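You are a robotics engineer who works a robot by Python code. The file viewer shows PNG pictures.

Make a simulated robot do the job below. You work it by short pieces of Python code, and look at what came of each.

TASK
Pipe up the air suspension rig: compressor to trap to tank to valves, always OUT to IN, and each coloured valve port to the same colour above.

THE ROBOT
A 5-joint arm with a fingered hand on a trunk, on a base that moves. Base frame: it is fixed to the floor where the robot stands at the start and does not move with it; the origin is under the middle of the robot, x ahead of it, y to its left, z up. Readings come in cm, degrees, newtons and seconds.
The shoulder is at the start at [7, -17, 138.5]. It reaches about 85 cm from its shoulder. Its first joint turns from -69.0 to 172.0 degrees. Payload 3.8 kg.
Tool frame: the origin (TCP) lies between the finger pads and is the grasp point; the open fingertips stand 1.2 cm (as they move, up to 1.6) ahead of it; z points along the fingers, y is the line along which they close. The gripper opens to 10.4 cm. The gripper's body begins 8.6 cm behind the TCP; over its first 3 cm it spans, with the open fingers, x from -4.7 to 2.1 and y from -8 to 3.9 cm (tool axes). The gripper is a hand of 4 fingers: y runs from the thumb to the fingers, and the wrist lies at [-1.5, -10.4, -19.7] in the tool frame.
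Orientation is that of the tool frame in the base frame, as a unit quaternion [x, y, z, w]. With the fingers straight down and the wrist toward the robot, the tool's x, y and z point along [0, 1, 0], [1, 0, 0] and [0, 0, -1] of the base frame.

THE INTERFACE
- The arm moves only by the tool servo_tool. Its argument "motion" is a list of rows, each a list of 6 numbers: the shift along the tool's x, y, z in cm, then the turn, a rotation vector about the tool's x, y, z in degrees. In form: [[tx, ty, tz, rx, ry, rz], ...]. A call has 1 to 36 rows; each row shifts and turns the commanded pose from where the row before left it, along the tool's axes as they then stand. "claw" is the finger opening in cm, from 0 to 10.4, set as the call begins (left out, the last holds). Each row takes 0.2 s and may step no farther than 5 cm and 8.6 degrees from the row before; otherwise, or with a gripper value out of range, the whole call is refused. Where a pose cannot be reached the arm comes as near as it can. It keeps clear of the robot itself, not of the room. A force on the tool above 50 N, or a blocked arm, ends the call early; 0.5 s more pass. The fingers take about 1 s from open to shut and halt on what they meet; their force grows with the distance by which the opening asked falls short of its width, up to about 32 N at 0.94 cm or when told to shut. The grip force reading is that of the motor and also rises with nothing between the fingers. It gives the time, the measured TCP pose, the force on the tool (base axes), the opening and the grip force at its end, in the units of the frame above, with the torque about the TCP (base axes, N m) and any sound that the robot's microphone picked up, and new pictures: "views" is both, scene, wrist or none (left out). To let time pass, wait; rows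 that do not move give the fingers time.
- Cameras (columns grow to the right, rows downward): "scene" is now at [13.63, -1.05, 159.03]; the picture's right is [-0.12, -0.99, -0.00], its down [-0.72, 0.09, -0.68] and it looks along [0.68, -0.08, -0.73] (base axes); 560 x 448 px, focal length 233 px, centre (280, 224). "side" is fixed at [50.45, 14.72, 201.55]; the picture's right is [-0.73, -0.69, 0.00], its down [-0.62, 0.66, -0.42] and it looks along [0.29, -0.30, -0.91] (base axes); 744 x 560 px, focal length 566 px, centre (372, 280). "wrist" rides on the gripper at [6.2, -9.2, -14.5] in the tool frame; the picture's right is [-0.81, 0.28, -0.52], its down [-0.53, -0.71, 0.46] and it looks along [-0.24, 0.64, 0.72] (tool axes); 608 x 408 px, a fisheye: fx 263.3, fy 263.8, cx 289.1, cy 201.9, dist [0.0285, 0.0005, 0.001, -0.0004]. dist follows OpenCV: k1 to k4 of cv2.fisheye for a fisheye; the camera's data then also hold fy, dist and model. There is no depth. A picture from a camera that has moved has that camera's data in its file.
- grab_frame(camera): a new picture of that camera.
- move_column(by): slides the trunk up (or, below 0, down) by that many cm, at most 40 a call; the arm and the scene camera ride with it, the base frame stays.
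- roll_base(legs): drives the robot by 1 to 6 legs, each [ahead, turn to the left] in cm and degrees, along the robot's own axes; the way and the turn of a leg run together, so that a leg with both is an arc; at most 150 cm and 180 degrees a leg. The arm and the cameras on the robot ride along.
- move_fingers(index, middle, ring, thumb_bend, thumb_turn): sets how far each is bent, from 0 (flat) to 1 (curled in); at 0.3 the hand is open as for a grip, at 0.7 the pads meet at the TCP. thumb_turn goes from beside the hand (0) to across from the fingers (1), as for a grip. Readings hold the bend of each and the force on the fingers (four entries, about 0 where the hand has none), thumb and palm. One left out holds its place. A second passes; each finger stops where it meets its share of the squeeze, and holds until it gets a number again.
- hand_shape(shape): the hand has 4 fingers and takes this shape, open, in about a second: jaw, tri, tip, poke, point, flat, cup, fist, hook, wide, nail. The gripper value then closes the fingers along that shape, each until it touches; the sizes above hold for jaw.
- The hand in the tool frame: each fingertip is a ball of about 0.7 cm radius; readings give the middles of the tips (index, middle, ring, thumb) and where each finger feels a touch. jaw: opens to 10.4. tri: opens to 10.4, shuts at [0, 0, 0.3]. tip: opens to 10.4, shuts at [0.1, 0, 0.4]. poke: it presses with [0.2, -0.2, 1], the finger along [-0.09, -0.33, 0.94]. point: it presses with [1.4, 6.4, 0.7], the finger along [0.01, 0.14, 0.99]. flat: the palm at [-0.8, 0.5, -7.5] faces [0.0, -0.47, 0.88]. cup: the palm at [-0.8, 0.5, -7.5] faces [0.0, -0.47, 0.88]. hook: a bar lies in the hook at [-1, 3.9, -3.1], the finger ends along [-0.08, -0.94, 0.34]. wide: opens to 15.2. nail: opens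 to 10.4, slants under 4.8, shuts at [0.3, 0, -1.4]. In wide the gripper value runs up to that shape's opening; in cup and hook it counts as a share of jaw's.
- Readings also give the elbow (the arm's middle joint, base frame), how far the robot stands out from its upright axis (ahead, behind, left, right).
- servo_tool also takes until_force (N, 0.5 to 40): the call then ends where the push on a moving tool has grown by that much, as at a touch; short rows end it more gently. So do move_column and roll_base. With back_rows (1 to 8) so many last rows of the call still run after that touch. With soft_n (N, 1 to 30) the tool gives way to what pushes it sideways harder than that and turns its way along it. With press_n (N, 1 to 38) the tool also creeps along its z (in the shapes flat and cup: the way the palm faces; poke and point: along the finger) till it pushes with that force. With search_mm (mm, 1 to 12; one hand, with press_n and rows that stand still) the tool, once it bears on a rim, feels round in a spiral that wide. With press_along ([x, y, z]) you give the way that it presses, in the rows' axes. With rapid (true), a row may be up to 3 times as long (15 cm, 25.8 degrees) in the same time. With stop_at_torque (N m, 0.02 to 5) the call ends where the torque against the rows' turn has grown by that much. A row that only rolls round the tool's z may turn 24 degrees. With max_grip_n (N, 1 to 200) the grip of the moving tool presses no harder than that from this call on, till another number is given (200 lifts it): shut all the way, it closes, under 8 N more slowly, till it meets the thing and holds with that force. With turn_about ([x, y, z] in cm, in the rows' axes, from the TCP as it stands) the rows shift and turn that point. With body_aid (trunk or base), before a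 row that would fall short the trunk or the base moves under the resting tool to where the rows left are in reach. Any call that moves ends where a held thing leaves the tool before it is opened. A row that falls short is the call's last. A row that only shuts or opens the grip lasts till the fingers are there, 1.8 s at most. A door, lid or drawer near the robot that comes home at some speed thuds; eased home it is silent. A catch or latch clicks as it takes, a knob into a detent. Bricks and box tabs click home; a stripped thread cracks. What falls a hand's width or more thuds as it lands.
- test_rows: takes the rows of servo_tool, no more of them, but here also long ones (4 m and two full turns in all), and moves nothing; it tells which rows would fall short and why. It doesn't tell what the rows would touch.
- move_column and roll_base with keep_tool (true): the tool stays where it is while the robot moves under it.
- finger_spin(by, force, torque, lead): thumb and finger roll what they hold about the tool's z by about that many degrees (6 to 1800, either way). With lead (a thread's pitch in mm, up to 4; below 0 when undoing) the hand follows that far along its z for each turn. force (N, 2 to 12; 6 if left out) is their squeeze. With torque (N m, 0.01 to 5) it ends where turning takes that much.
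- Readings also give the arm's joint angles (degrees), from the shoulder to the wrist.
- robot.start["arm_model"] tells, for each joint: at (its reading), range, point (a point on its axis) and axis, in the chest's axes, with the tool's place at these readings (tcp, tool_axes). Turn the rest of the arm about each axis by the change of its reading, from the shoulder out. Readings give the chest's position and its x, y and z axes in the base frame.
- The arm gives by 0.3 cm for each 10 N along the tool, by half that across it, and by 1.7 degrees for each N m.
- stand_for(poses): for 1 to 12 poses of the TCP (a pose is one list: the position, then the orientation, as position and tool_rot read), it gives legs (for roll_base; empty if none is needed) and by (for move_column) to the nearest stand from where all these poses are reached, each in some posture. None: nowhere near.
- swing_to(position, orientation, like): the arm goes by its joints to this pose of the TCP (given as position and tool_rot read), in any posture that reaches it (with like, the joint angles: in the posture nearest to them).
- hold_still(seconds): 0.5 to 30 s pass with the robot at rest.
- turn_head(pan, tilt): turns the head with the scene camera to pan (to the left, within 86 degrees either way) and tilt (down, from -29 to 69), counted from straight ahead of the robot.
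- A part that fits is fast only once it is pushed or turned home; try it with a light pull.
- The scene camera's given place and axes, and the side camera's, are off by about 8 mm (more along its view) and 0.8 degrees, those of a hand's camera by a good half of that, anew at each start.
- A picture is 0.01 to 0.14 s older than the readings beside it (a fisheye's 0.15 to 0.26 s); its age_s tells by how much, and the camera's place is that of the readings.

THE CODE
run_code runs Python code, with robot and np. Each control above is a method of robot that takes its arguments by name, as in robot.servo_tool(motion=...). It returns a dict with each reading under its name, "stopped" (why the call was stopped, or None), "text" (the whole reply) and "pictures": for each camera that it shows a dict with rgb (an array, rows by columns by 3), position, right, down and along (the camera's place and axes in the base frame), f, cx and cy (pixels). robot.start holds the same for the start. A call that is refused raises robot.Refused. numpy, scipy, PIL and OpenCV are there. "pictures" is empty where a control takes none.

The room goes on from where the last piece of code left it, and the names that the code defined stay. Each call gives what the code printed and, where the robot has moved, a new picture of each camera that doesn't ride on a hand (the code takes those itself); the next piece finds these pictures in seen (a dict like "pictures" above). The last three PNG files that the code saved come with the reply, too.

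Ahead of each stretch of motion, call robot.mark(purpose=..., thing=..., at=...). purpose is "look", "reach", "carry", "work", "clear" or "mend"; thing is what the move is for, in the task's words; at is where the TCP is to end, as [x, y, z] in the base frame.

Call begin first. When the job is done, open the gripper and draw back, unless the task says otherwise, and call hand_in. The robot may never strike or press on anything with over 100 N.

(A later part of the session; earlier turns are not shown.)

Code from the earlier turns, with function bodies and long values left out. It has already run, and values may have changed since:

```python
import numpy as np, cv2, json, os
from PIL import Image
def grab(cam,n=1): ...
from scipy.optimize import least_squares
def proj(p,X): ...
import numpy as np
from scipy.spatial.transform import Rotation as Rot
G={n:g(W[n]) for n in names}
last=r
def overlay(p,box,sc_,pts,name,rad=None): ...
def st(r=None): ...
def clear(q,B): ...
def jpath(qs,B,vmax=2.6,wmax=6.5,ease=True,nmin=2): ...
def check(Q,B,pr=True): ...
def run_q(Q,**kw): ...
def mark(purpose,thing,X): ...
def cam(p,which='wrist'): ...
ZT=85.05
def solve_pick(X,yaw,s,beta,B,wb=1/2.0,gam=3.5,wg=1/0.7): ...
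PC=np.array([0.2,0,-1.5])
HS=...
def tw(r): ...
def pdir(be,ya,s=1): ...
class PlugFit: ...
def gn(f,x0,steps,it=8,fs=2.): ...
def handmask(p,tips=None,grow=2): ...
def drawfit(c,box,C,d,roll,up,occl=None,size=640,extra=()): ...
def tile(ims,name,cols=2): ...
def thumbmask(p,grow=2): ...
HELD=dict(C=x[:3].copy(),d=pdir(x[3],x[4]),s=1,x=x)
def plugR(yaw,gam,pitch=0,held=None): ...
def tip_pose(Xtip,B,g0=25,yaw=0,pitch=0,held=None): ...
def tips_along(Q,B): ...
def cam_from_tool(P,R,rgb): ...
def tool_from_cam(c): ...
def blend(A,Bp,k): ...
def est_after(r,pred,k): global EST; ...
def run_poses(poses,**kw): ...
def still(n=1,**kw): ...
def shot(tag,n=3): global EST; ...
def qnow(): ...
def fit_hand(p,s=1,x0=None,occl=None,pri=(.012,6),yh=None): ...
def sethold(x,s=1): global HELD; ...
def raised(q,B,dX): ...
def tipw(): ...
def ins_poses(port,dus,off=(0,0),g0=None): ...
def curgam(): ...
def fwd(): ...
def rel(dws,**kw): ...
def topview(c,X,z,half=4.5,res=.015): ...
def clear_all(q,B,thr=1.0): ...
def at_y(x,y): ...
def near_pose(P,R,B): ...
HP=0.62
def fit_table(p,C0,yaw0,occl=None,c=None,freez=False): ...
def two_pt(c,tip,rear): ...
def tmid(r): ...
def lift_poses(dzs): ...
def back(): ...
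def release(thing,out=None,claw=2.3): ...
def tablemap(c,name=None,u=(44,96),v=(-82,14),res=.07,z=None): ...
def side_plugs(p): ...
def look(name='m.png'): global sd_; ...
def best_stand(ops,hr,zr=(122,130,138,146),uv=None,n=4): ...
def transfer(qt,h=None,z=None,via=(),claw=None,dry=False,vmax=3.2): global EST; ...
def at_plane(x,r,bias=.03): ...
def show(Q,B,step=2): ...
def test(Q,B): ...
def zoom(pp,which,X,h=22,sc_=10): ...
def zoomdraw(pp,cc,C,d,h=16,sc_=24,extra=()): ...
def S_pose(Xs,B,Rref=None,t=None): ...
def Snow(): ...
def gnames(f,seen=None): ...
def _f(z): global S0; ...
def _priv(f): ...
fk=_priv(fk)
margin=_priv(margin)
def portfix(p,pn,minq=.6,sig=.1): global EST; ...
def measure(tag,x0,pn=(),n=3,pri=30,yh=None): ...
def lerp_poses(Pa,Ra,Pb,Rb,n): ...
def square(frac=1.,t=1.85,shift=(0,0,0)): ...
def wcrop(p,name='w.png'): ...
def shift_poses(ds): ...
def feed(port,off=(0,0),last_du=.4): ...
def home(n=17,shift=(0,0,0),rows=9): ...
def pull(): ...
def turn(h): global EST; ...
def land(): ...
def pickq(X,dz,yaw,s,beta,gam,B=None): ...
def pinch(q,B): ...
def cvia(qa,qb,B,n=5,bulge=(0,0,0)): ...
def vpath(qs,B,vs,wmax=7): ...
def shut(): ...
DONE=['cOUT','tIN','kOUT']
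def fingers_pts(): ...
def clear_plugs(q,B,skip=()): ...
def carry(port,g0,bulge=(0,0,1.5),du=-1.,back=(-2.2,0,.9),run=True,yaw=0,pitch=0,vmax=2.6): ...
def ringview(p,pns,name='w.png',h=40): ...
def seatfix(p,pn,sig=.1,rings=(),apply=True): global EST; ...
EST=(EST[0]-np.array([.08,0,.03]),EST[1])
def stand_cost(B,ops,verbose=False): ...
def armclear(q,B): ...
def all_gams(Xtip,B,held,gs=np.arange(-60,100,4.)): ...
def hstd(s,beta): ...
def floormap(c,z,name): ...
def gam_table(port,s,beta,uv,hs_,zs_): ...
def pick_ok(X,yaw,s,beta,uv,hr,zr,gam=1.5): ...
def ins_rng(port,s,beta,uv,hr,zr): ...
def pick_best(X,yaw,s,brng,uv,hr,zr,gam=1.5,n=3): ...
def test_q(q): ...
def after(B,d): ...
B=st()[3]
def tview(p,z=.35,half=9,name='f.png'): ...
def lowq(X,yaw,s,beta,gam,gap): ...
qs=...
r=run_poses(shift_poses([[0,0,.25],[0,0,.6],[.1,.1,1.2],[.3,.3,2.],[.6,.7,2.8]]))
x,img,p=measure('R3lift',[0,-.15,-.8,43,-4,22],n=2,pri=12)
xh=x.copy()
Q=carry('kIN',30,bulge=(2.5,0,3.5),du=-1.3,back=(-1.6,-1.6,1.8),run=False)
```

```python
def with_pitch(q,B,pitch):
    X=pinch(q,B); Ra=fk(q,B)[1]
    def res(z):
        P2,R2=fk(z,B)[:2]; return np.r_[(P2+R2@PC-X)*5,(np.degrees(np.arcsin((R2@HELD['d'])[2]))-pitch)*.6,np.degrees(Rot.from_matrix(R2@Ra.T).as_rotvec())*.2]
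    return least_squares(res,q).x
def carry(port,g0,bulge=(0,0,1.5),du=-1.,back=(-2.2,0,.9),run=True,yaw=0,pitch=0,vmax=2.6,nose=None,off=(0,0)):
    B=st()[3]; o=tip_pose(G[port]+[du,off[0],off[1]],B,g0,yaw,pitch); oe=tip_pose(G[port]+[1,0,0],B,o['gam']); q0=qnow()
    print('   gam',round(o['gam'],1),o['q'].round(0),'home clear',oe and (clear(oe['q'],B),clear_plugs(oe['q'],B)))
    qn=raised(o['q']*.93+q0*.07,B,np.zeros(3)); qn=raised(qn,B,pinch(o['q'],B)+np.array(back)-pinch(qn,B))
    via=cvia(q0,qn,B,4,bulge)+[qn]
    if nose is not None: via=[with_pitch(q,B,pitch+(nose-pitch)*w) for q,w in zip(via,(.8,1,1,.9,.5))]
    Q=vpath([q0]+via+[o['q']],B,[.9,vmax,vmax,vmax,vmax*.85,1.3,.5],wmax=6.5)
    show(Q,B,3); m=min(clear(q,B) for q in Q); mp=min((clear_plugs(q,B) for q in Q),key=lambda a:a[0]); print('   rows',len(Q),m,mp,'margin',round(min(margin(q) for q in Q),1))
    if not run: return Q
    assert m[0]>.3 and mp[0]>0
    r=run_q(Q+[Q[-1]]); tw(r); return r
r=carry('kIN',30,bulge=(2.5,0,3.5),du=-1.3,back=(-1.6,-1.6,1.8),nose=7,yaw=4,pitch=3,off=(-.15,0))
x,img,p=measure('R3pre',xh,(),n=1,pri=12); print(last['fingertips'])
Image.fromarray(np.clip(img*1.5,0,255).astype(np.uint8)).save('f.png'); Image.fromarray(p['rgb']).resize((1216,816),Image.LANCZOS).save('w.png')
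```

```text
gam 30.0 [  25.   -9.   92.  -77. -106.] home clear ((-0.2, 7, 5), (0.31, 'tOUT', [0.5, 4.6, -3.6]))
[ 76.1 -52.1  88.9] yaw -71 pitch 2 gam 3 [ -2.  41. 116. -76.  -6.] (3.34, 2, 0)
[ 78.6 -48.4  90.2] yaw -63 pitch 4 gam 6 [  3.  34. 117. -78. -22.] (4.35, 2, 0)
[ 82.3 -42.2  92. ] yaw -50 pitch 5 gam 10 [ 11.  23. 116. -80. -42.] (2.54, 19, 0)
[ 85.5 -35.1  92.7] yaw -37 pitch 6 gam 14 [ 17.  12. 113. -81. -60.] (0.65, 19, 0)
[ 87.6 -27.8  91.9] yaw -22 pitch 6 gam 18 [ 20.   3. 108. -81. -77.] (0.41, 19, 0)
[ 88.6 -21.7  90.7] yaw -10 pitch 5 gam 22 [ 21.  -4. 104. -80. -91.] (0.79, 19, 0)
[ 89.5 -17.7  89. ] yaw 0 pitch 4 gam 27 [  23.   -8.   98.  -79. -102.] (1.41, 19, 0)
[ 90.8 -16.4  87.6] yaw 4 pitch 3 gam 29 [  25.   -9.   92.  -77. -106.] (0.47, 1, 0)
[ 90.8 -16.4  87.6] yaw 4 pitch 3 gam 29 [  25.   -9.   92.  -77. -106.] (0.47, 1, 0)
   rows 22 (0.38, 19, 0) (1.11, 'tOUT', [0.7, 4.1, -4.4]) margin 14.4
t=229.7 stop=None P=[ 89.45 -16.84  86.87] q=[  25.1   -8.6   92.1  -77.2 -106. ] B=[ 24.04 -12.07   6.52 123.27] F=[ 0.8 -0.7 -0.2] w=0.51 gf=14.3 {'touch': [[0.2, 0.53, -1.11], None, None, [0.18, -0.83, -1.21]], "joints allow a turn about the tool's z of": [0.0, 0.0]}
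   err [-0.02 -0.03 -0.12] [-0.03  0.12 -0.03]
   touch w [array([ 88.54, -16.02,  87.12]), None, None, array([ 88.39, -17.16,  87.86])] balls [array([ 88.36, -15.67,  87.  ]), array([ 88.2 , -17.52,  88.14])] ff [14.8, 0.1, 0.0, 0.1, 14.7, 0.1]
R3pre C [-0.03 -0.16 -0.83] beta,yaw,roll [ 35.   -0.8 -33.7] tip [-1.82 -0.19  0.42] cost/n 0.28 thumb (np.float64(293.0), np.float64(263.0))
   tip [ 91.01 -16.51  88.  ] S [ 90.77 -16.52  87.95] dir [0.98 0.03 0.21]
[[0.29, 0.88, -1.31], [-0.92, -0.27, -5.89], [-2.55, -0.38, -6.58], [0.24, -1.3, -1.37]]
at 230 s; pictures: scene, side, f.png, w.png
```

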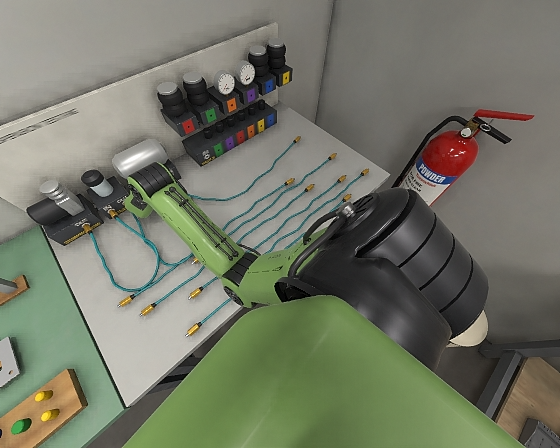

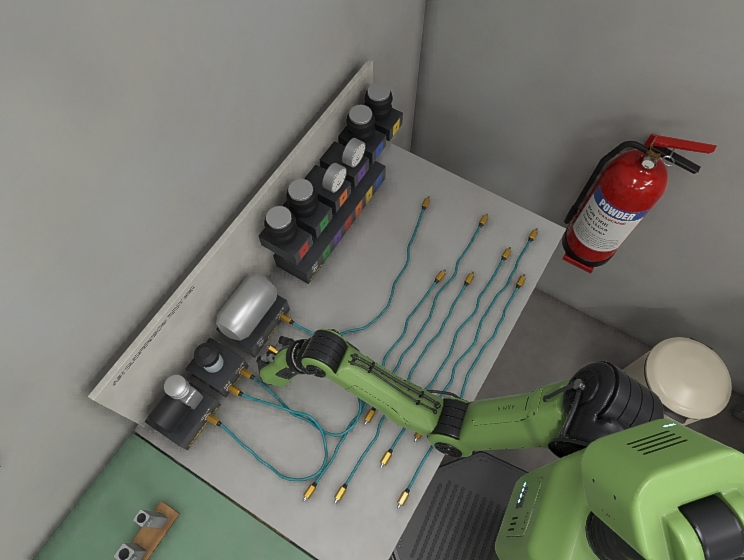

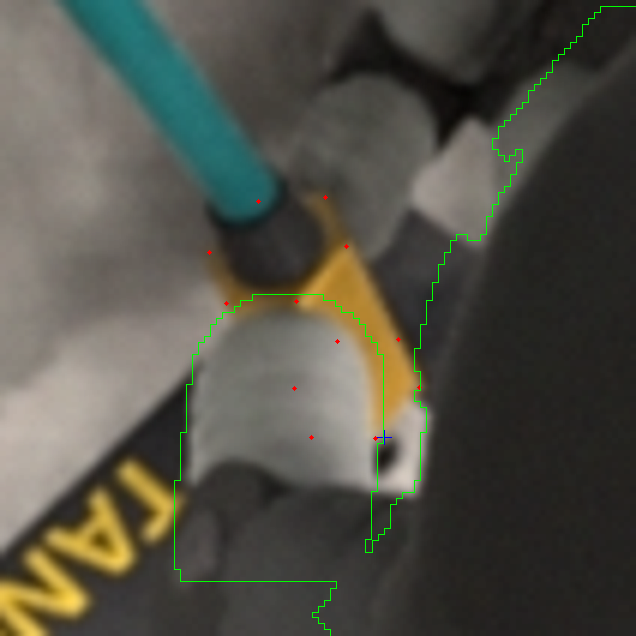

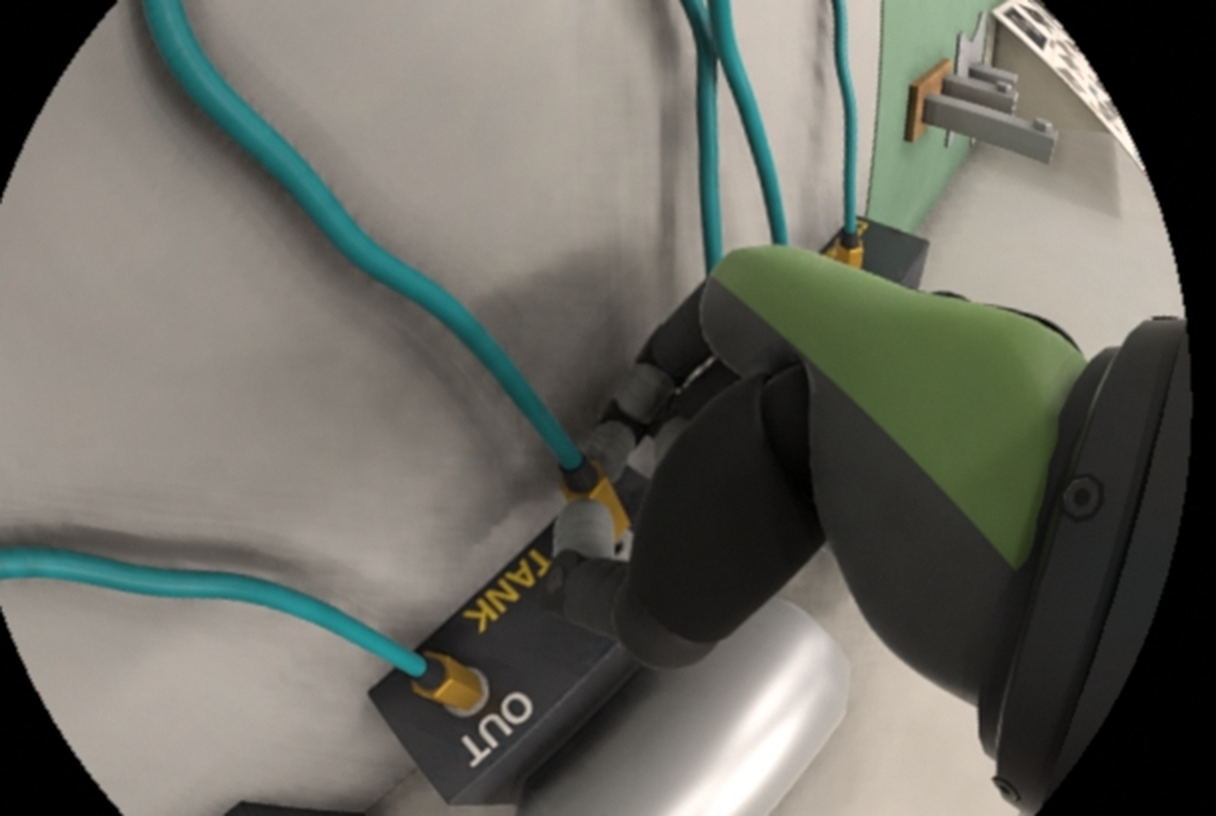

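```python
x[5]+=60
x,img,p=measure('R3pre2',x,(),n=2,pri=12); ims=seatfix(p,('kOUT',),sig=.12); print('S-port',Snow()-G['kIN'])
def sideview(extra=()):
    s1=grab('side',5); cs=cam(s1,'side'); return cv2.resize(zoomdraw(s1,cs,EST[0]+EST[1]@HELD['C'],EST[1]@HELD['d'],h=14,sc_=20,extra=extra),(400,400))
def holeview(p,port,h=14):
    c=cam_from_tool(*EST,np.clip(p['rgb']*1.4,0,255).astype(np.uint8)); uv=proj(c,G[port]); u0,v0=int(uv[0])-h,int(uv[1])-h
    overlay(c,(u0,v0,u0+2*h,v0+2*h),14,[G[port]+[0,rr*np.cos(a),rr*np.sin(a)] for rr in (.3,.85) for a in np.linspace(0,2*np.pi,16,endpoint=False)],'/tmp/t.png'); return cv2.resize(np.array(Image.open('/tmp/t.png')),(400,400))
Image.fromarray(np.hstack(ims+[sideview([G['kIN']]),holeview(p,'kIN')])).save('f.png')
```

```text
R3pre2 C [-0.03 -0.16 -0.84] beta,yaw,roll [34.8 -0.2 25.9] tip [-1.82 -0.17  0.41] cost/n 0.31 thumb (np.float64(293.0), np.float64(263.0))
   tip [ 91.02 -16.44  88.02] S [ 90.77 -16.45  87.97] dir [0.98 0.04 0.21]
   seat kOUT [-0.08 -0.23 -0.09] roll -6 cost 1.42
   seatfix [0.08 0.2  0.08]
S-port [-1.26  0.01  0.44]
at 230 s; pictures: t.png, f.png
```

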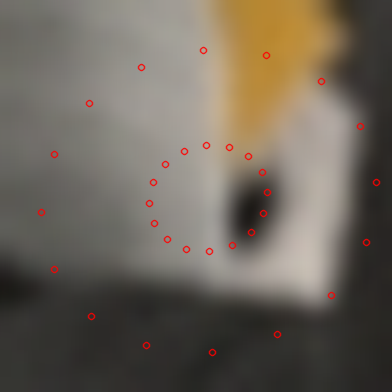

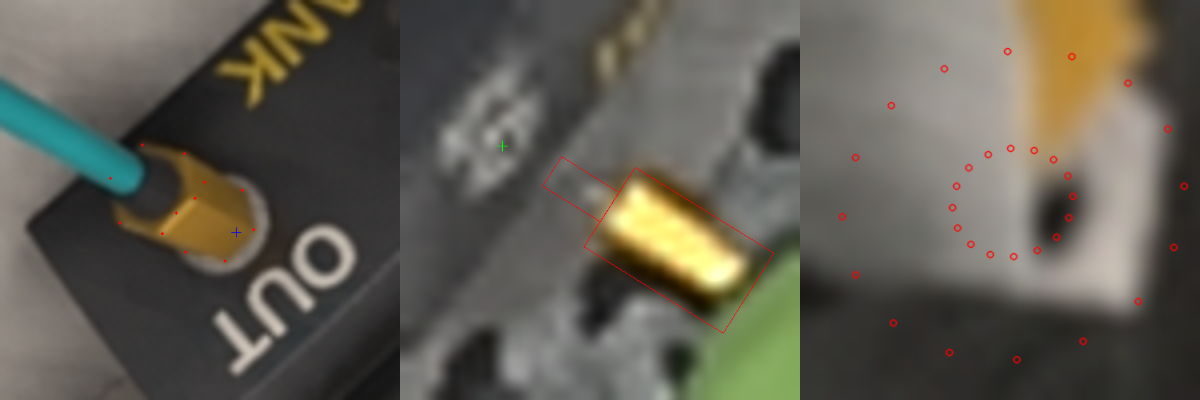

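```python
B=st()[3]
mark('work','plug into tank IN',EST[0]+[2,0,0])
o=S_pose(G['kIN']+[-.7,0,0],B,Rot.from_rotvec(np.radians([0,4.5,0])).as_matrix()@EST[1]); print(o['x'].round(1),clear(o['q'],B),o['R']@HELD['d'])
Q=jpath([qnow(),o['q']],B,vmax=.4,wmax=2); r=run_q(Q+[Q[-1]])
x,img,p=measure('R3pre3',x,(),n=2,pri=12); ims=seatfix(p,('kOUT',),sig=.12); print('S-port',Snow()-G['kIN'])
def feedS(port,last_du=.25,off=(0,0)):
    B=st()[3]; Sa=Snow(); Ra=EST[1].copy()
    ps=[S_pose(np.array([u_,G[port][1]+off[0],G[port][2]+off[1]]),B,Ra) for u_ in np.arange(Sa[0]+.1,G[port][0]+last_du,.12)]
    assert all(np.linalg.norm(o['x'])<3 for o in ps) and np.linalg.norm((Sa-G[port])[1:])<.45
    r=run_poses([(o['P'],o['R']) for o in ps],until_force=2); tw(r); print('   S-port',Snow()-G[port]); return r
r=feedS('kIN')
x,img,p=measure('R3in',x,(),n=1,pri=12); ims=seatfix(p,('kOUT',),sig=.12); print('tip-port',tipw()-G['kIN'])
Image.fromarray(np.hstack([cv2.resize(img,(400,400)),sideview([G['kIN']]),holeview(p,'kIN')])).save('f.png')
```

```text
[-0.4 -0.  -0. ] (0.35, 2, 0) [0.99 0.04 0.13]
t=232.4 stop=None P=[ 90.03 -16.95  86.46] q=[  28.4   -8.1   87.9  -80.4 -104.9] B=[ 24.05 -12.07   6.52 123.27] F=[-0.7  0.2 -0.2] w=0.5 gf=14.2 {'touch': [[0.15, 0.48, -1.1], None, None, [-0.04, -0.8, -1.27]], "joints allow a turn about the tool's z of": [0.0, 0.0]}
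   err [-0.02 -0.43 -0.27] [-0.24 -0.38  0.  ]
R3pre3 C [-0.21 -0.15 -1.14] beta,yaw,roll [27.8  9.7 19.5] tip [-2.12  0.22 -0.13] cost/n 0.22 thumb (np.float64(300.0), np.float64(265.0))
   tip [ 91.48 -15.89  87.74] S [ 91.24 -15.95  87.71] dir [0.96 0.25 0.15]
   seat kOUT [-0.11 -0.32 -0.1 ] roll -5 cost 1.33
   seatfix [0.11 0.28 0.09]
S-port [-0.77  0.6   0.19]
Traceback (most recent call last):
  File "code155", line 12, in <module>
    r=feedS('kIN')
  File "code155", line 10, in feedS
    assert all(np.linalg.norm(o['x'])<3 for o in ps) and np.linalg.norm((Sa-G[port])[1:])<.45
           ^^^^^^^^^^^^^^^^^^^^^^^^^^^^^^^^^^^^^^^^^^^^^^^^^^^^^^^^^^^^^^^^^^^^^^^^^^^^^^^^^^
AssertionError
at 233 s; pictures: scene, side
```

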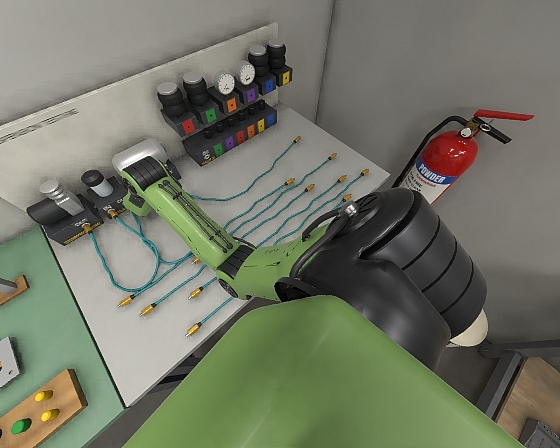

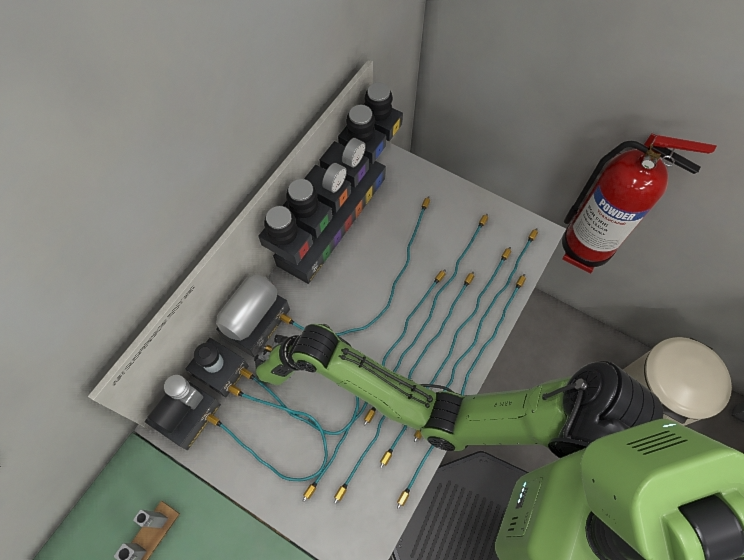

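```python
x,img,p=measure('R3pre4',x,(),n=2,pri=12); ims=seatfix(p,('kOUT',),sig=.12); print('S-port',Snow()-G['kIN'],last['fingertips'])
Image.fromarray(np.hstack([cv2.resize(np.clip(img*1.4,0,255).astype(np.uint8),(400,400)),sideview([G['kIN']]),holeview(p,'kIN')])).save('f.png'); wcrop(p)
```

```text
R3pre4 C [-0.22 -0.14 -1.12] beta,yaw,roll [27.8  9.4 18.6] tip [-2.13  0.21 -0.11] cost/n 0.21 thumb (np.float64(300.0), np.float64(265.0))
   tip [ 91.55 -15.65  87.81] S [ 91.31 -15.71  87.77] dir [0.96 0.24 0.15]
   seat kOUT [-0.04 -0.08 -0.04] roll -5 cost 1.23
   seatfix [0.03 0.07 0.04]
S-port [-0.77  0.62  0.2 ] [[0.29, 0.88, -1.31], [-0.92, -0.27, -5.89], [-2.55, -0.38, -6.58], [-0.05, -1.23, -1.43]]
at 233 s; pictures: t.png, f.png, w.png
```

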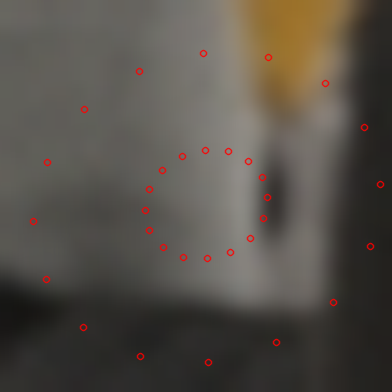

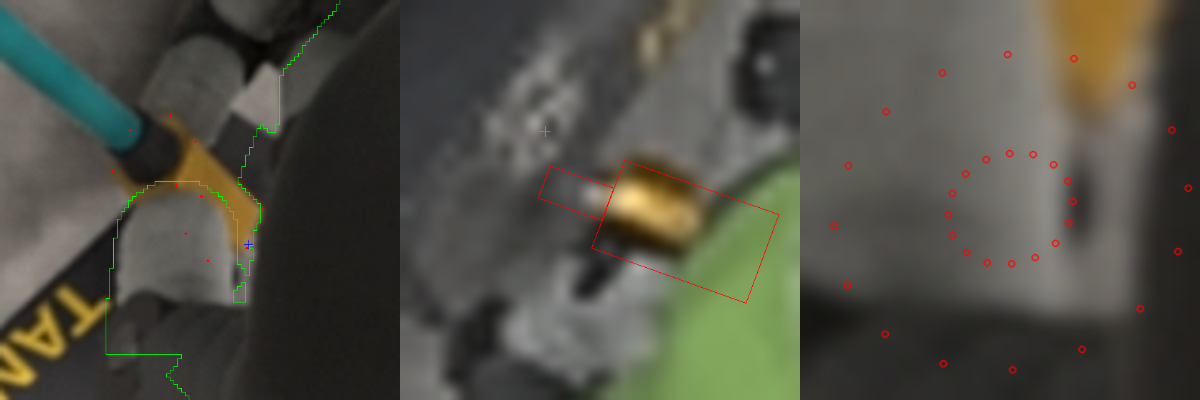

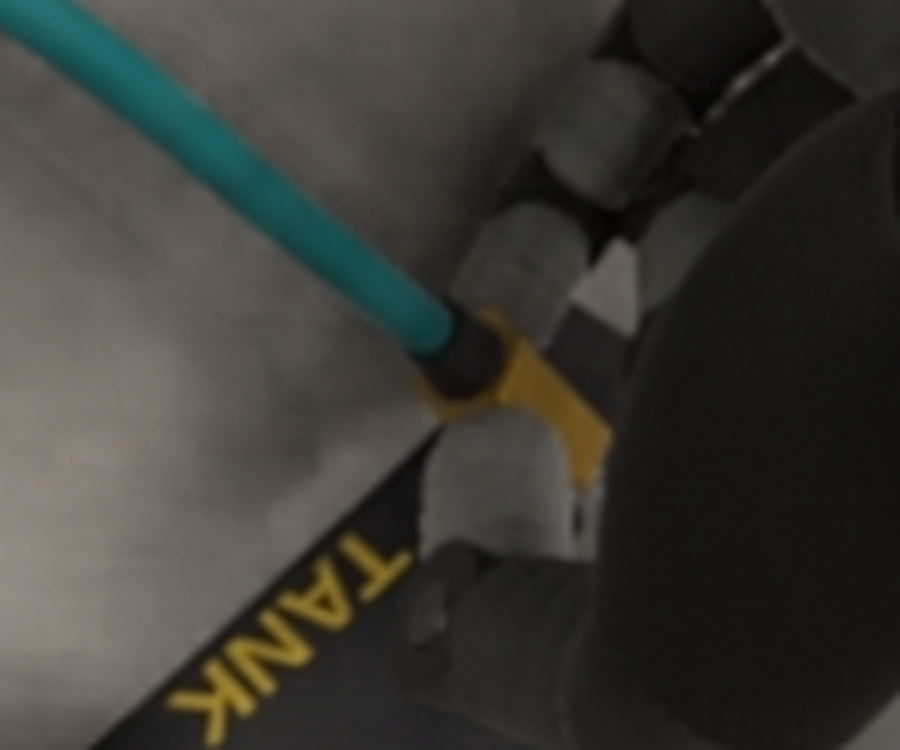

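```python
EST=(EST[0]-np.array([0,.04,.06]),EST[1])
def aimS(port,du,rv=(0,0,0),off=(0,0)):
    B=st()[3]; o=S_pose(G[port]+[du,off[0],off[1]],B,Rot.from_rotvec(np.radians(rv)).as_matrix()@EST[1]); print('   aim',o['x'].round(1),clear(o['q'],B),o['R']@HELD['d'])
    ps=lerp_poses(*EST,o['P'],o['R'],3); keep=(o['P'].copy(),o['R'].copy()); r=run_poses(ps+[ps[-1]]); return r,keep
r,keep=aimS('kIN',-.55); EST=keep
x,img,p=measure('R3pre5',x,(),n=2,pri=12); ims=seatfix(p,('kOUT',),sig=.12); EST=(EST[0]-np.array([0,.03,.05]),EST[1]); print('S-port',Snow()-G['kIN'])
if np.linalg.norm((Snow()-G['kIN'])[1:])<.3:
    r=feedS('kIN')
    x,img,p=measure('R3in',x,(),n=1,pri=12); ims=seatfix(p,('kOUT',),sig=.15); print('tip-port',tipw()-G['kIN'])
Image.fromarray(np.hstack([cv2.resize(np.clip(img*1.4,0,255).astype(np.uint8),(400,400)),sideview([G['kIN']]),holeview(p,'kIN')])).save('f.png')
```

```text
aim [-0.4 -0.  -0. ] (-0.01, 1, 0) [0.96 0.24 0.15]
t=233.4 stop=None P=[ 90.18 -17.34  86.43] q=[  28.7   -7.5   87.3  -80.5 -105. ] B=[ 24.05 -12.07   6.52 123.27] F=[ 0.7  0.3 -0.7] w=0.5 gf=14.2 {'touch': [[0.07, 0.44, -1.18], None, None, [-0.05, -0.81, -1.31]], "joints allow a turn about the tool's z of": [0.0, 0.0]}
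   err [-0.13 -0.22  0.02] [-0.36  0.39 -0.12]
R3pre5 C [-0.19 -0.18 -1.17] beta,yaw,roll [28.3  9.5 19. ] tip [-2.09  0.18 -0.15] cost/n 0.23 thumb (np.float64(300.0), np.float64(265.0))
   tip [ 91.69 -16.24  87.63] S [ 91.45 -16.3   87.59] dir [0.96 0.24 0.14]
   seat kOUT [-0.04 -0.1  -0.04] roll -4 cost 1.37
   seatfix [0.04 0.09 0.04]
S-port [-0.63  0.02 -0.03]
t=235.4 stop=stopped in row 7: the force on the tool changed by as much as was asked; the commanded pose now lies on the row's line, as far along as the tool got P=[ 90.65 -17.34  86.43] q=[  29.6   -7.4   85.8  -79.8 -104.8] B=[ 24.03 -12.08   6.51 123.27] F=[-0.2 -1.1  2.4] w=0.51 gf=17.2 {'touch': [[0.22, 0.53, -1.21], None, None, [-0.04, -0.82, -1.28]], "joints allow a turn about the tool's z of": [0.0, 0.0], 'stopped in row 7': "the force on the tool changed by as much as was asked; the commanded pose now lies on the row's line, as far along as the tool got"}
   err [-0.45 -0.24  0.03] [-0.23  0.16 -0.18]
   touch w [array([ 89.69, -16.47,  86.77]), None, None, array([ 89.79, -17.51,  87.67])] balls [array([ 89.57, -16.17,  86.56]), array([ 89.68, -17.8 ,  87.98])] ff [15.6, 0.0, 0.0, 0.0, 17.2, 0.1]
   S-port [-0.25 -0.24  0.02]
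R3in C [-0.17 -0.14 -1.1 ] beta,yaw,roll [28.2  9.7 19.8] tip [-2.08  0.23 -0.08] cost/n 0.23 thumb (np.float64(300.0), np.float64(265.0))
   tip [ 92.19 -16.36  87.59] S [ 91.95 -16.42  87.55] dir [0.96 0.24 0.14]
   seat kOUT [-0.08 -0.16 -0.09] roll 53 cost 1.39
   seatfix [0.08 0.15 0.08]
tip-port [0.15 0.05 0.07]
at 235 s; pictures: scene, side, t.png, f.png
```

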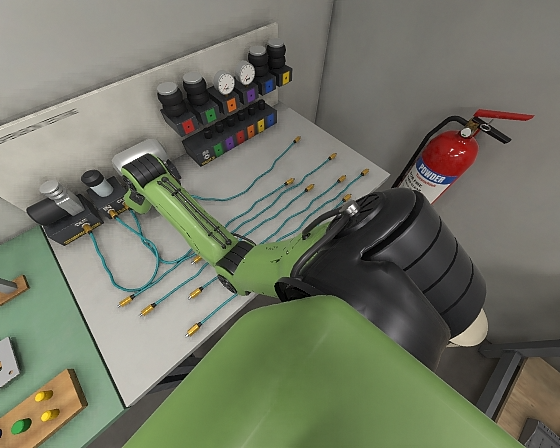

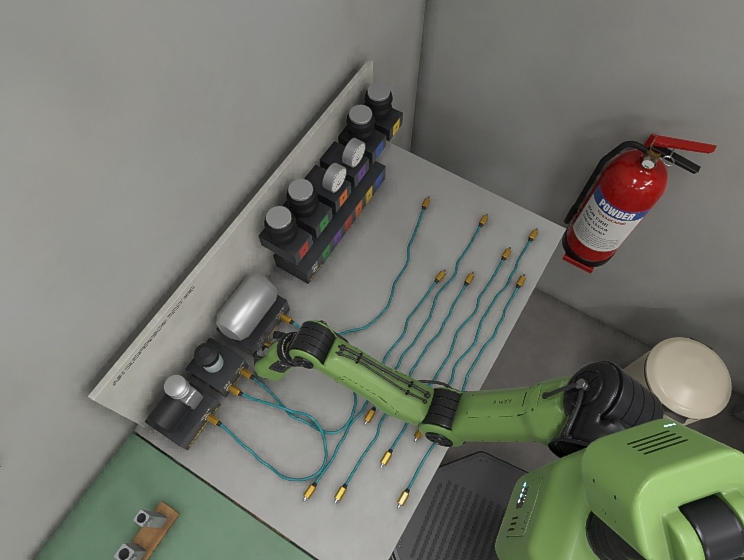

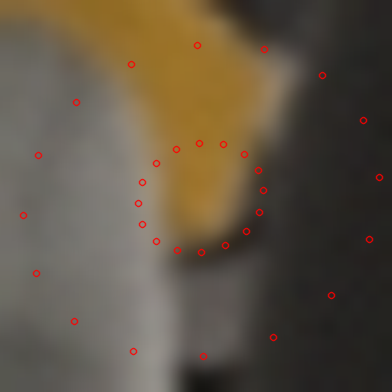

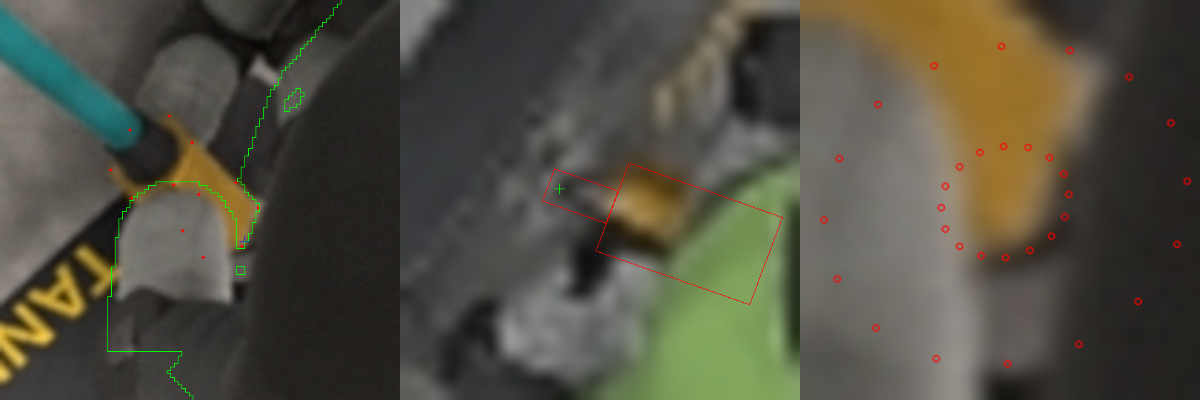

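```python
def swing(port,beta,yaw,dC=(0,0,0),n=7,press=3,depth=.2):
    B=st()[3]; s=HELD['s']; M=tmid(last); a=np.radians(beta-HELD['x'][3]); v=HELD['C']-M
    Rm=Rot.from_rotvec([0,-s*a,0]).as_matrix(); hT=dict(C=M+Rm@v+np.array(dC),d=pdir(beta,yaw,s),s=s)
    oT=tip_pose(G[port]+[depth,0,0],B,curgam(),held=hT); oe=tip_pose(G[port]+[1,0,0],B,curgam(),held=hT)
    print('   swing C',hT['C'],'gam',round(oT['gam'],1),'dP',oT['P']-EST[0],'rot',np.degrees(Rot.from_matrix(oT['R']@EST[1].T).as_rotvec()).round(1),'home',clear_all(oe['q'],B,.8),clear_plugs(oe['q'],B))
    r=run_poses([EST]*2+lerp_poses(*EST,oT['P'],oT['R'],n),press_n=press,press_along=fwd()); tw(r); return r,np.r_[hT['C'],beta,yaw,HELD['x'][5]]
EST=(EST[0]-np.array([0,.03,.05]),EST[1])
r,x=swing('kIN',44,4)
x,img,p=measure('R3in2',x,(),n=1,pri=12); ims=seatfix(p,('kOUT',),sig=.15); print('tip-port',tipw()-G['kIN'])
Image.fromarray(np.clip(img*1.4,0,255).astype(np.uint8)).save('f.png')
```

```text
swing C [-0.12 -0.14 -1.03] gam 29.1 dP [-0.02  0.57  0.37] rot [ 2.  -2.4 -0.9] home [(1, 0, 0.44), (2, 0, 0.44), (7, 5, 0.06), (8, 7, 0.59)] (0.79, 'tOUT', [0.5, 4.6, -3.6])
t=237.7 stop=None P=[ 90.83 -16.97  86.45] q=[  28.6   -7.8   86.7  -77.4 -103.8] B=[ 24.11 -12.25   6.51 123.26] F=[-2.8 -4.3 -4.6] w=0.51 gf=32.6 {'touch': [[0.16, 0.44, -1.08], None, None, [0.02, -0.78, -1.1]], "joints allow a turn about the tool's z of": [0.0, 0.0]}
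   err [ 0.07 -0.38 -0.38] [-0.41  0.38 -0.08]
   touch w [array([ 90.  , -16.21,  86.79]), None, None, array([ 90.  , -17.21,  87.49])] balls [array([ 89.76, -15.79,  86.58]), array([ 89.64, -17.49,  87.93])] ff [28.3, 0.0, 0.0, 0.0, 34.6, 0.1]
R3in2 C [-0.15 -0.18 -1.08] beta,yaw,roll [33.6  5.4 19.4] tip [-1.96  0.02  0.12] cost/n 0.19 thumb (np.float64(297.0), np.float64(265.0))
   tip [ 92.31 -16.3   87.62] S [ 92.07 -16.33  87.58] dir [0.98 0.11 0.14]
   seat kOUT [-0.08 -0.12 -0.1 ] roll -5 cost 1.2
   seatfix [0.07 0.11 0.09]
tip-port [0.27 0.07 0.1 ]
at 238 s; pictures: scene, side, f.png
```

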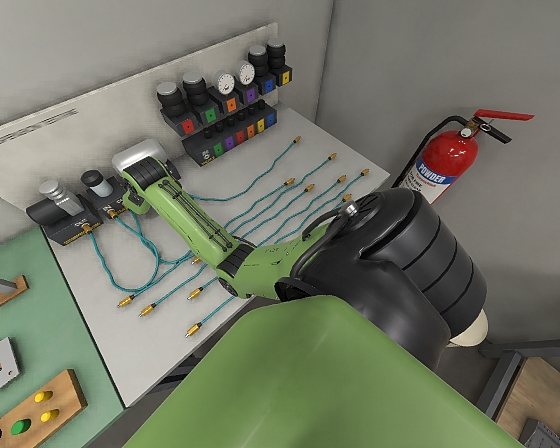

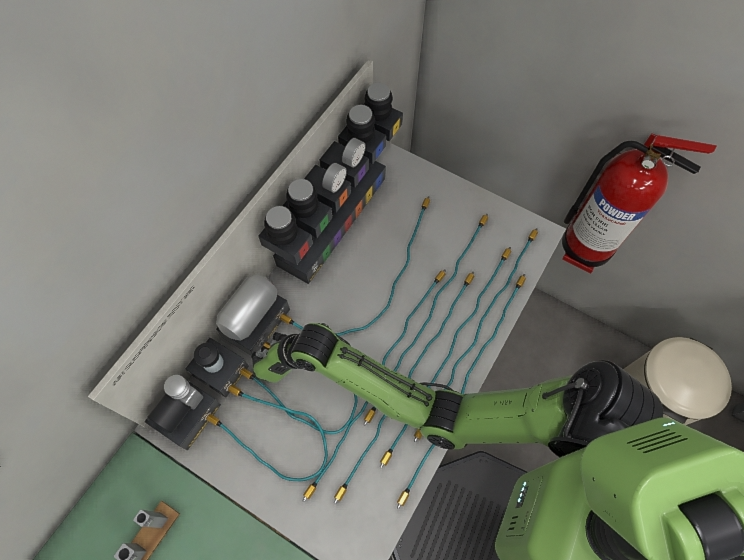

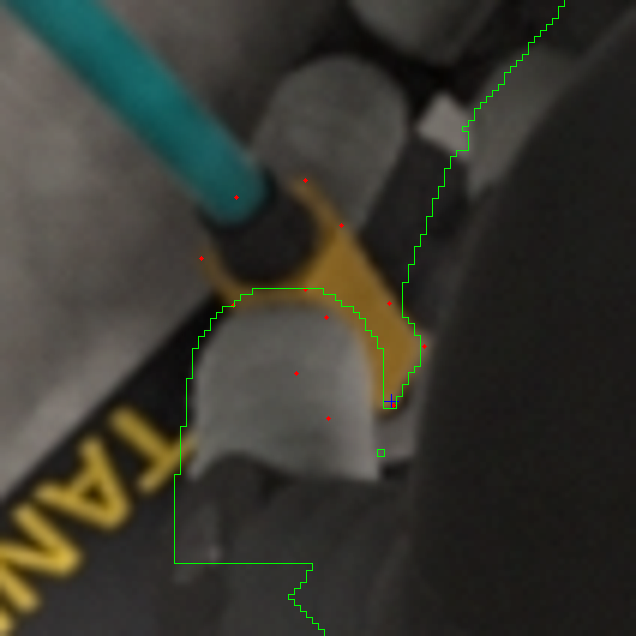

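```python
r=rel([[0,.03,.04]]*4+[[0,0,0]]*3,press_n=2.5,press_along=fwd(),max_grip_n=16); tw(r)
x,img,p=measure('R3in3',x,(),n=1,pri=12); ims=seatfix(p,('kOUT',),sig=.15); print('tip-port',tipw()-G['kIN'])
Image.fromarray(np.clip(img*1.4,0,255).astype(np.uint8)).save('f.png')
```

```text
t=239.5 stop=None P=[ 90.8  -16.66  86.81] q=[  28.7   -8.1   87.1  -77.6 -103.6] B=[ 23.94 -12.05   6.53 123.23] F=[-2.3 -2.3 -2.3] w=0.52 gf=15.8 {'mean force': [-1.68, -2.4, -2.74], 'touch': [[0.1, 0.37, -1.15], None, None, [0.02, -0.81, -1.26]], "joints allow a turn about the tool's z of": [0.0, 0.0]}
   touch w [array([ 89.96, -15.91,  87.27]), None, None, array([ 89.86, -16.87,  87.96])] balls [array([ 89.74, -15.48,  86.94]), array([ 89.7 , -17.2 ,  88.32])] ff [17.5, 0.0, 0.0, 0.0, 17.2, 0.0]
R3in3 C [-0.1  -0.2  -0.92] beta,yaw,roll [43.   2.8 16.7] tip [-1.7  -0.1   0.57] cost/n 0.3 thumb (np.float64(298.0), np.float64(266.0))
   tip [ 92.43 -16.4   87.58] S [ 92.18 -16.39  87.58] dir [ 1.   -0.01  0.02]
   seat kOUT [-0.09 -0.18 -0.09] roll -5 cost 1.28
   seatfix [0.08 0.16 0.08]
tip-port [0.4  0.03 0.06]
at 240 s; pictures: scene, side, f.png
```

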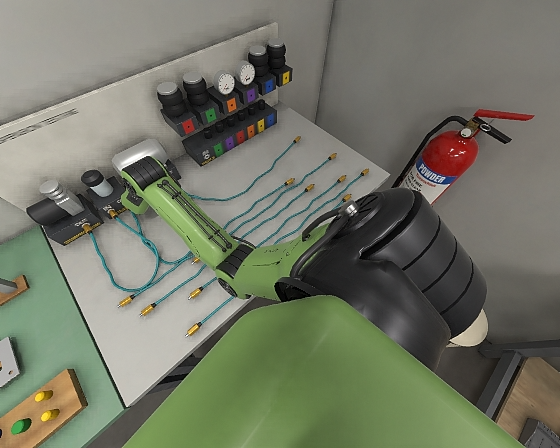

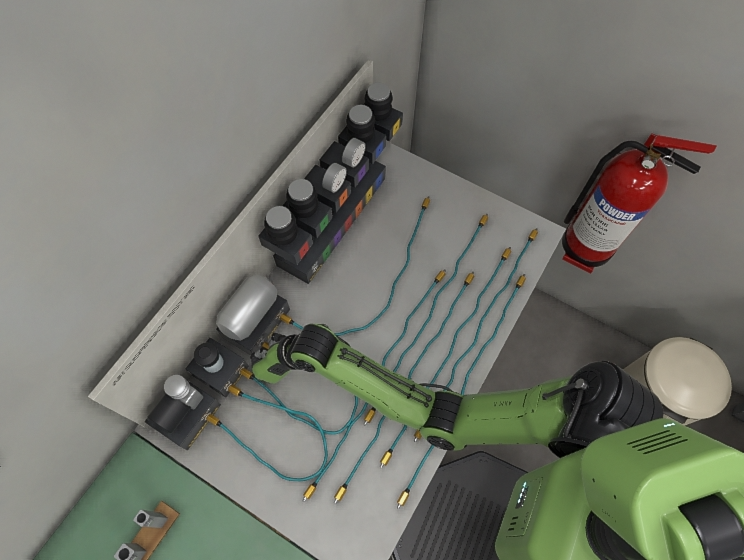

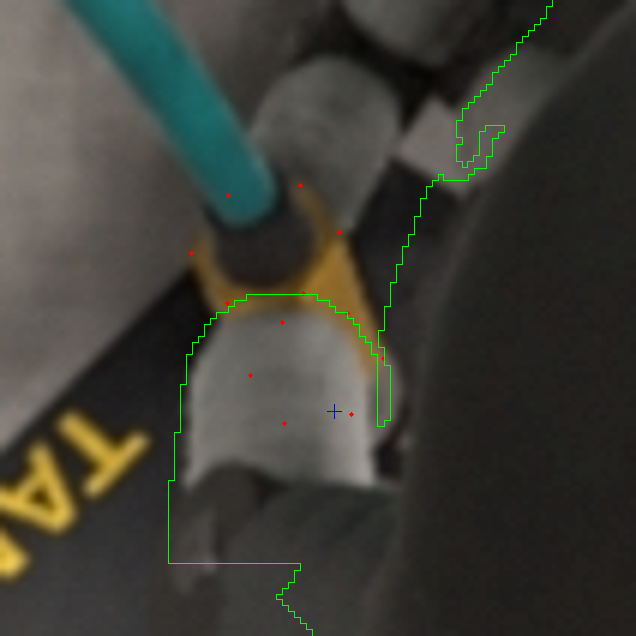

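```python
r=rel([[0,-.05,-.05]]*2+[[0,0,0]],press_n=4,press_along=fwd(),max_grip_n=200); tw(r)
r=home(18,(0,-.03,-.03),9)
if not r.get('heard'): r=home(19,(0,0,0),5)
x,img,p=measure('R3home',x,(),n=1,pri=12); print(tipw()-G['kIN'])
if r.get('heard'): pull(); DONE.append('kIN')
Image.fromarray(np.clip(img*1.5,0,255).astype(np.uint8)).save('f.png'); look()
```

```text
t=240.3 stop=None P=[ 90.84 -16.69  86.78] q=[  28.7   -8.1   86.8  -77.4 -103.6] B=[ 24.01 -12.07   6.51 123.19] F=[-4.4 -2.  -1.2] w=0.47 gf=32.4 {'touch': [[0.14, 0.44, -0.97], None, None, [0.03, -0.83, -1.09]], "joints allow a turn about the tool's z of": [0.0, 0.0]}
   touch w [array([ 90.1 , -15.96,  87.06]), None, None, array([ 90.  , -16.98,  87.82])] balls [array([ 89.77, -15.5 ,  86.91]), array([ 89.73, -17.23,  88.29])] ff [30.2, 0.1, 0.1, 0.0, 31.0, 0.0]
t=242.3 stop=None P=[ 91.53 -16.72  86.74] q=[  30.3   -7.8   84.   -76.4 -103.3] B=[ 23.86 -12.06   6.51 123.22] F=[-16.1  -3.2  -0.3] w=0.51 gf=32.1 {'mean force': [-10.91, -5.2, -0.67], 'touch': [[0.09, 0.5, -0.99], None, None, [0.01, -0.71, -1.09]], "joints allow a turn about the tool's z of": [0.0, 0.0], 'heard': 'snap'}
   touch w [array([ 90.82, -15.91,  87.04]), None, None, array([ 90.72, -16.9 ,  87.74])] balls [array([ 90.46, -15.53,  86.87]), array([ 90.42, -17.26,  88.25])] ff [33.4, 0.0, 0.0, 0.0, 36.1, 0.0]
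R3home C [ 0.01 -0.11 -0.9 ] beta,yaw,roll [43.4  4.6 17. ] tip [-1.58  0.07  0.6 ] cost/n 0.33 thumb (np.float64(298.0), np.float64(265.0))
   tip [ 93.1  -16.32  87.38] S [ 92.85 -16.32  87.38] dir [ 1.    0.01 -0.  ]
[ 0.98 -0.06 -0.23]
t=243.9 stop=None P=[ 91.31 -16.81  86.87] q=[  29.3   -8.    86.   -76.9 -103.4] B=[ 24.19 -12.07   6.52 123.22] F=[ 5.1 -4.5 -0.4] w=0.27 gf=32.5 {'mean force': [3.19, -3.5, -0.82], 'touch': [[0.09, 0.4, -1.05], None, None, [-0.1, -0.81, -1.07]], "joints allow a turn about the tool's z of": [0.0, 0.0]}
   pull: moved -0.23 F [ 2.4 -4.1 -0.8]
[([91.48, 1.61], 1.0, 88), ([91.43, -5.49], 1.0, 89), ([80.03, -66.01], 97.0, 47), ([67.7, -50.77], 85.0, 58), ([67.06, 2.6], 87.0, 97), ([66.03, -69.07], 93.0, 51), ([64.85, -15.79], 91.0, 84), ([61.87, -0.29], 91.0, 94), ([61.81, -53.67], 89.0, 61), ([57.73, -10.52], 88.0, 87), ([57.45, -63.79], 89.0, 59), ([54.58, -17.52], 157.0, 31), ([54.34, -71.62], 87.0, 54), ([51.64, -59.22], 92.0, 59), ([51.14, -5.96], 98.0, 46)]
at 244 s; pictures: scene, side, f.png, m.png
```

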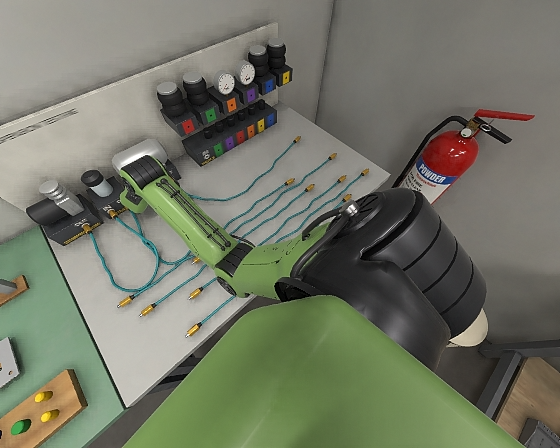

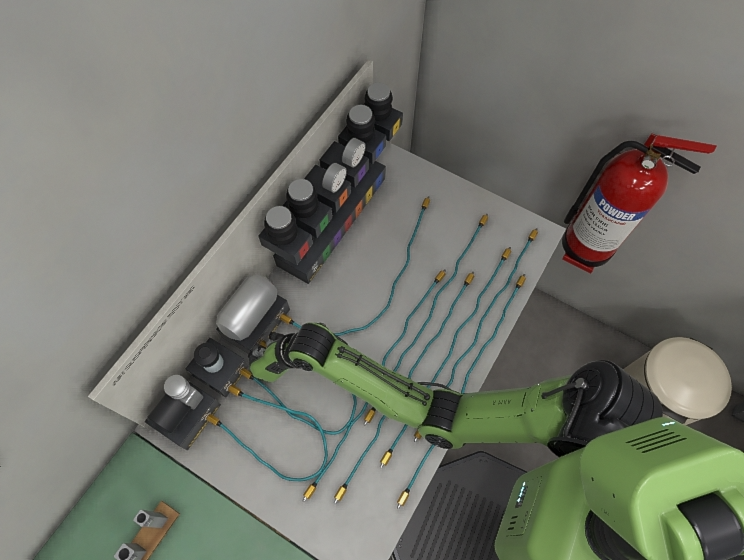

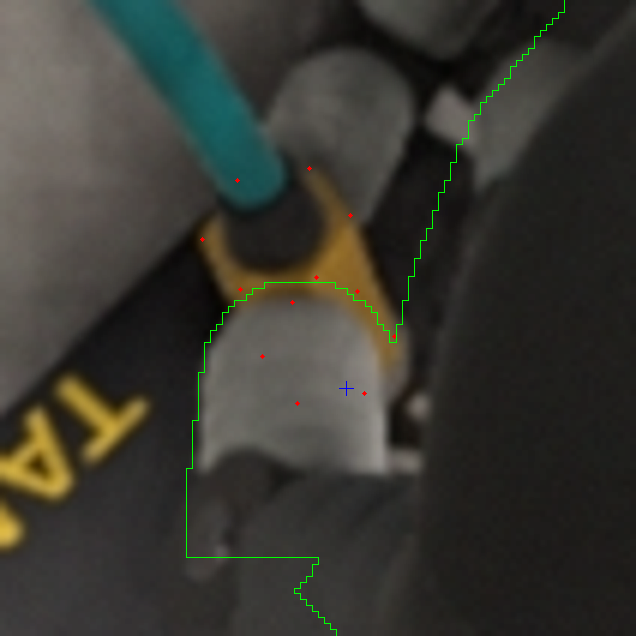

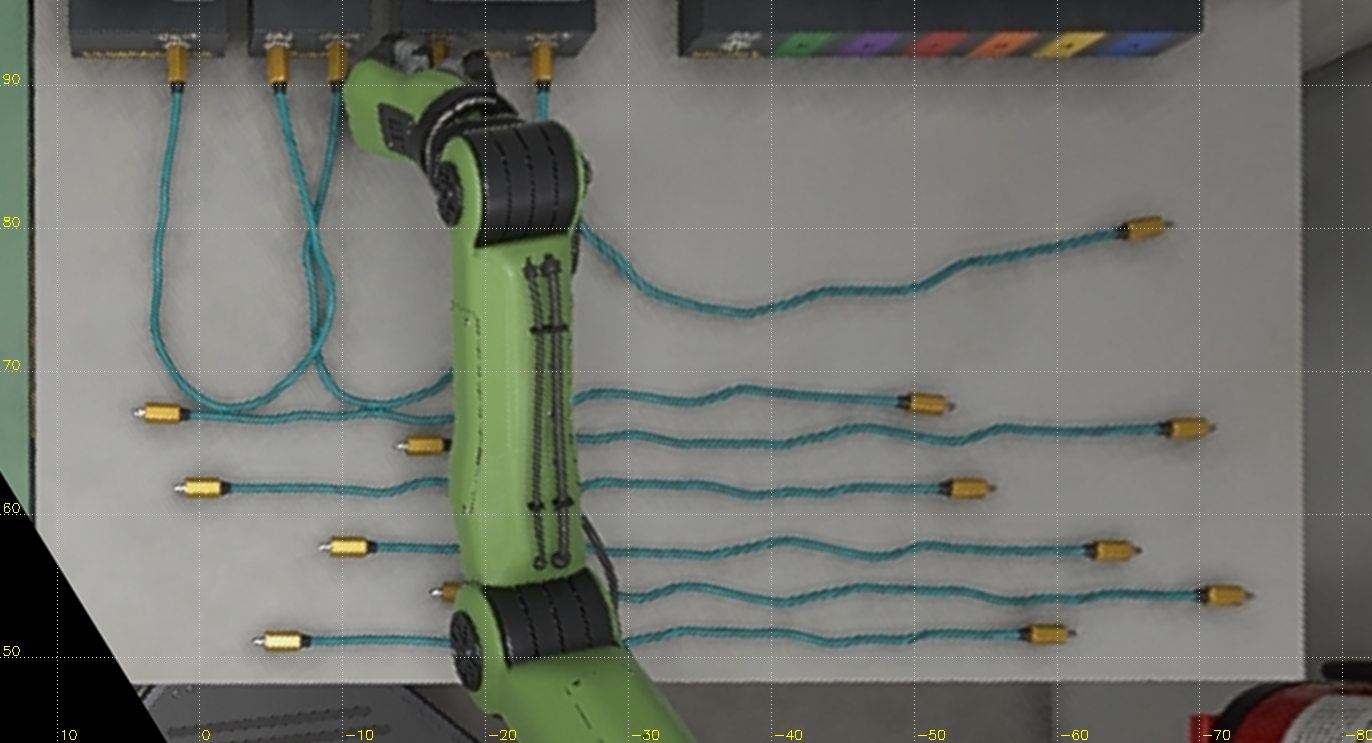

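```python
B=st()[3]; R2=np.array([80.03,-66.01])
for h in (-26,-23,-20):
  for z in (119,123.2,128):
    Bt=np.array([B[0],B[1],h,z]); o=solve_pick(np.array([79.97,-65.5,ZT+.85]),-83,-1,42,Bt,gam=1); s_=f"{h} {z} pick {o['ok']} {o['x'].round(1)} {o['q'].round(0)} {armclear(o['q'],Bt)}"
    for be in (34,41):
        for gm,q in all_gams(G['vIN']+[1,0,0],Bt,hstd(-1,be),np.arange(10,70,4.)): s_+=f" | b{be} g{gm:.1f} {q.round(0)} {clear(q,Bt)[0]}"
    print(s_)
```

```text
-26 119 pick True [ 2.8 -0.1 -0.8] [ 40.   5.  67. -56. -52.] 4.1
-26 123.2 pick True [ 3.  -0.1 -0.9] [ 39.   4.  61. -48. -52.] 7.7
-26 128 pick True [ 3.3 -0.1 -1. ] [ 39.   4.  51. -38. -52.] 11.5
-23 119 pick True [ 1.7 -0.  -0.5] [ 38.   8.  70. -57. -48.] 3.6 | b34 g35.1 [  54.  -19.   50.  -80. -121.] -0.0 | b41 g37.4 [  49.  -19.   58.  -78. -127.] 0.1
-23 123.2 pick True [ 2.1 -0.  -0.7] [ 37.   8.  64. -49. -48.] 7.1 | b34 g35.4 [  53.  -18.   44.  -73. -121.] -0.0 | b41 g37.9 [  47.  -18.   53.  -71. -128.] 0.06
-23 128 pick True [ 2.5 -0.1 -0.8] [ 37.   7.  55. -40. -49.] 11.3 | b34 g36.2 [  54.  -17.   32.  -62. -122.] -0.0 | b41 g38.7 [  47.  -18.   44.  -62. -129.] -0.01
-20 119 pick True [ 0.6 -0.  -0.2] [ 36.  12.  73. -58. -45.] 3.2 | b34 g36.0 [  52.  -16.   55.  -82. -120.] -0.0 | b41 g38.6 [  47.  -16.   62.  -80. -127.] 0.0
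-20 123.2 pick True [ 1.1 -0.  -0.4] [ 35.  11.  67. -51. -45.] 6.7 | b34 g36.2 [  50.  -16.   50.  -75. -121.] -0.0 | b41 g39.0 [  45.  -16.   57.  -73. -128.] -0.03
-20 128 pick True [ 1.7 -0.  -0.6] [ 34.  11.  58. -41. -45.] 10.8 | b34 g36.8 [  50.  -15.   40.  -66. -121.] -0.0 | b41 g39.7 [  44.  -15.   49.  -64. -128.] -0.09
at 244 s; pictures: none, as the robot has not moved
```

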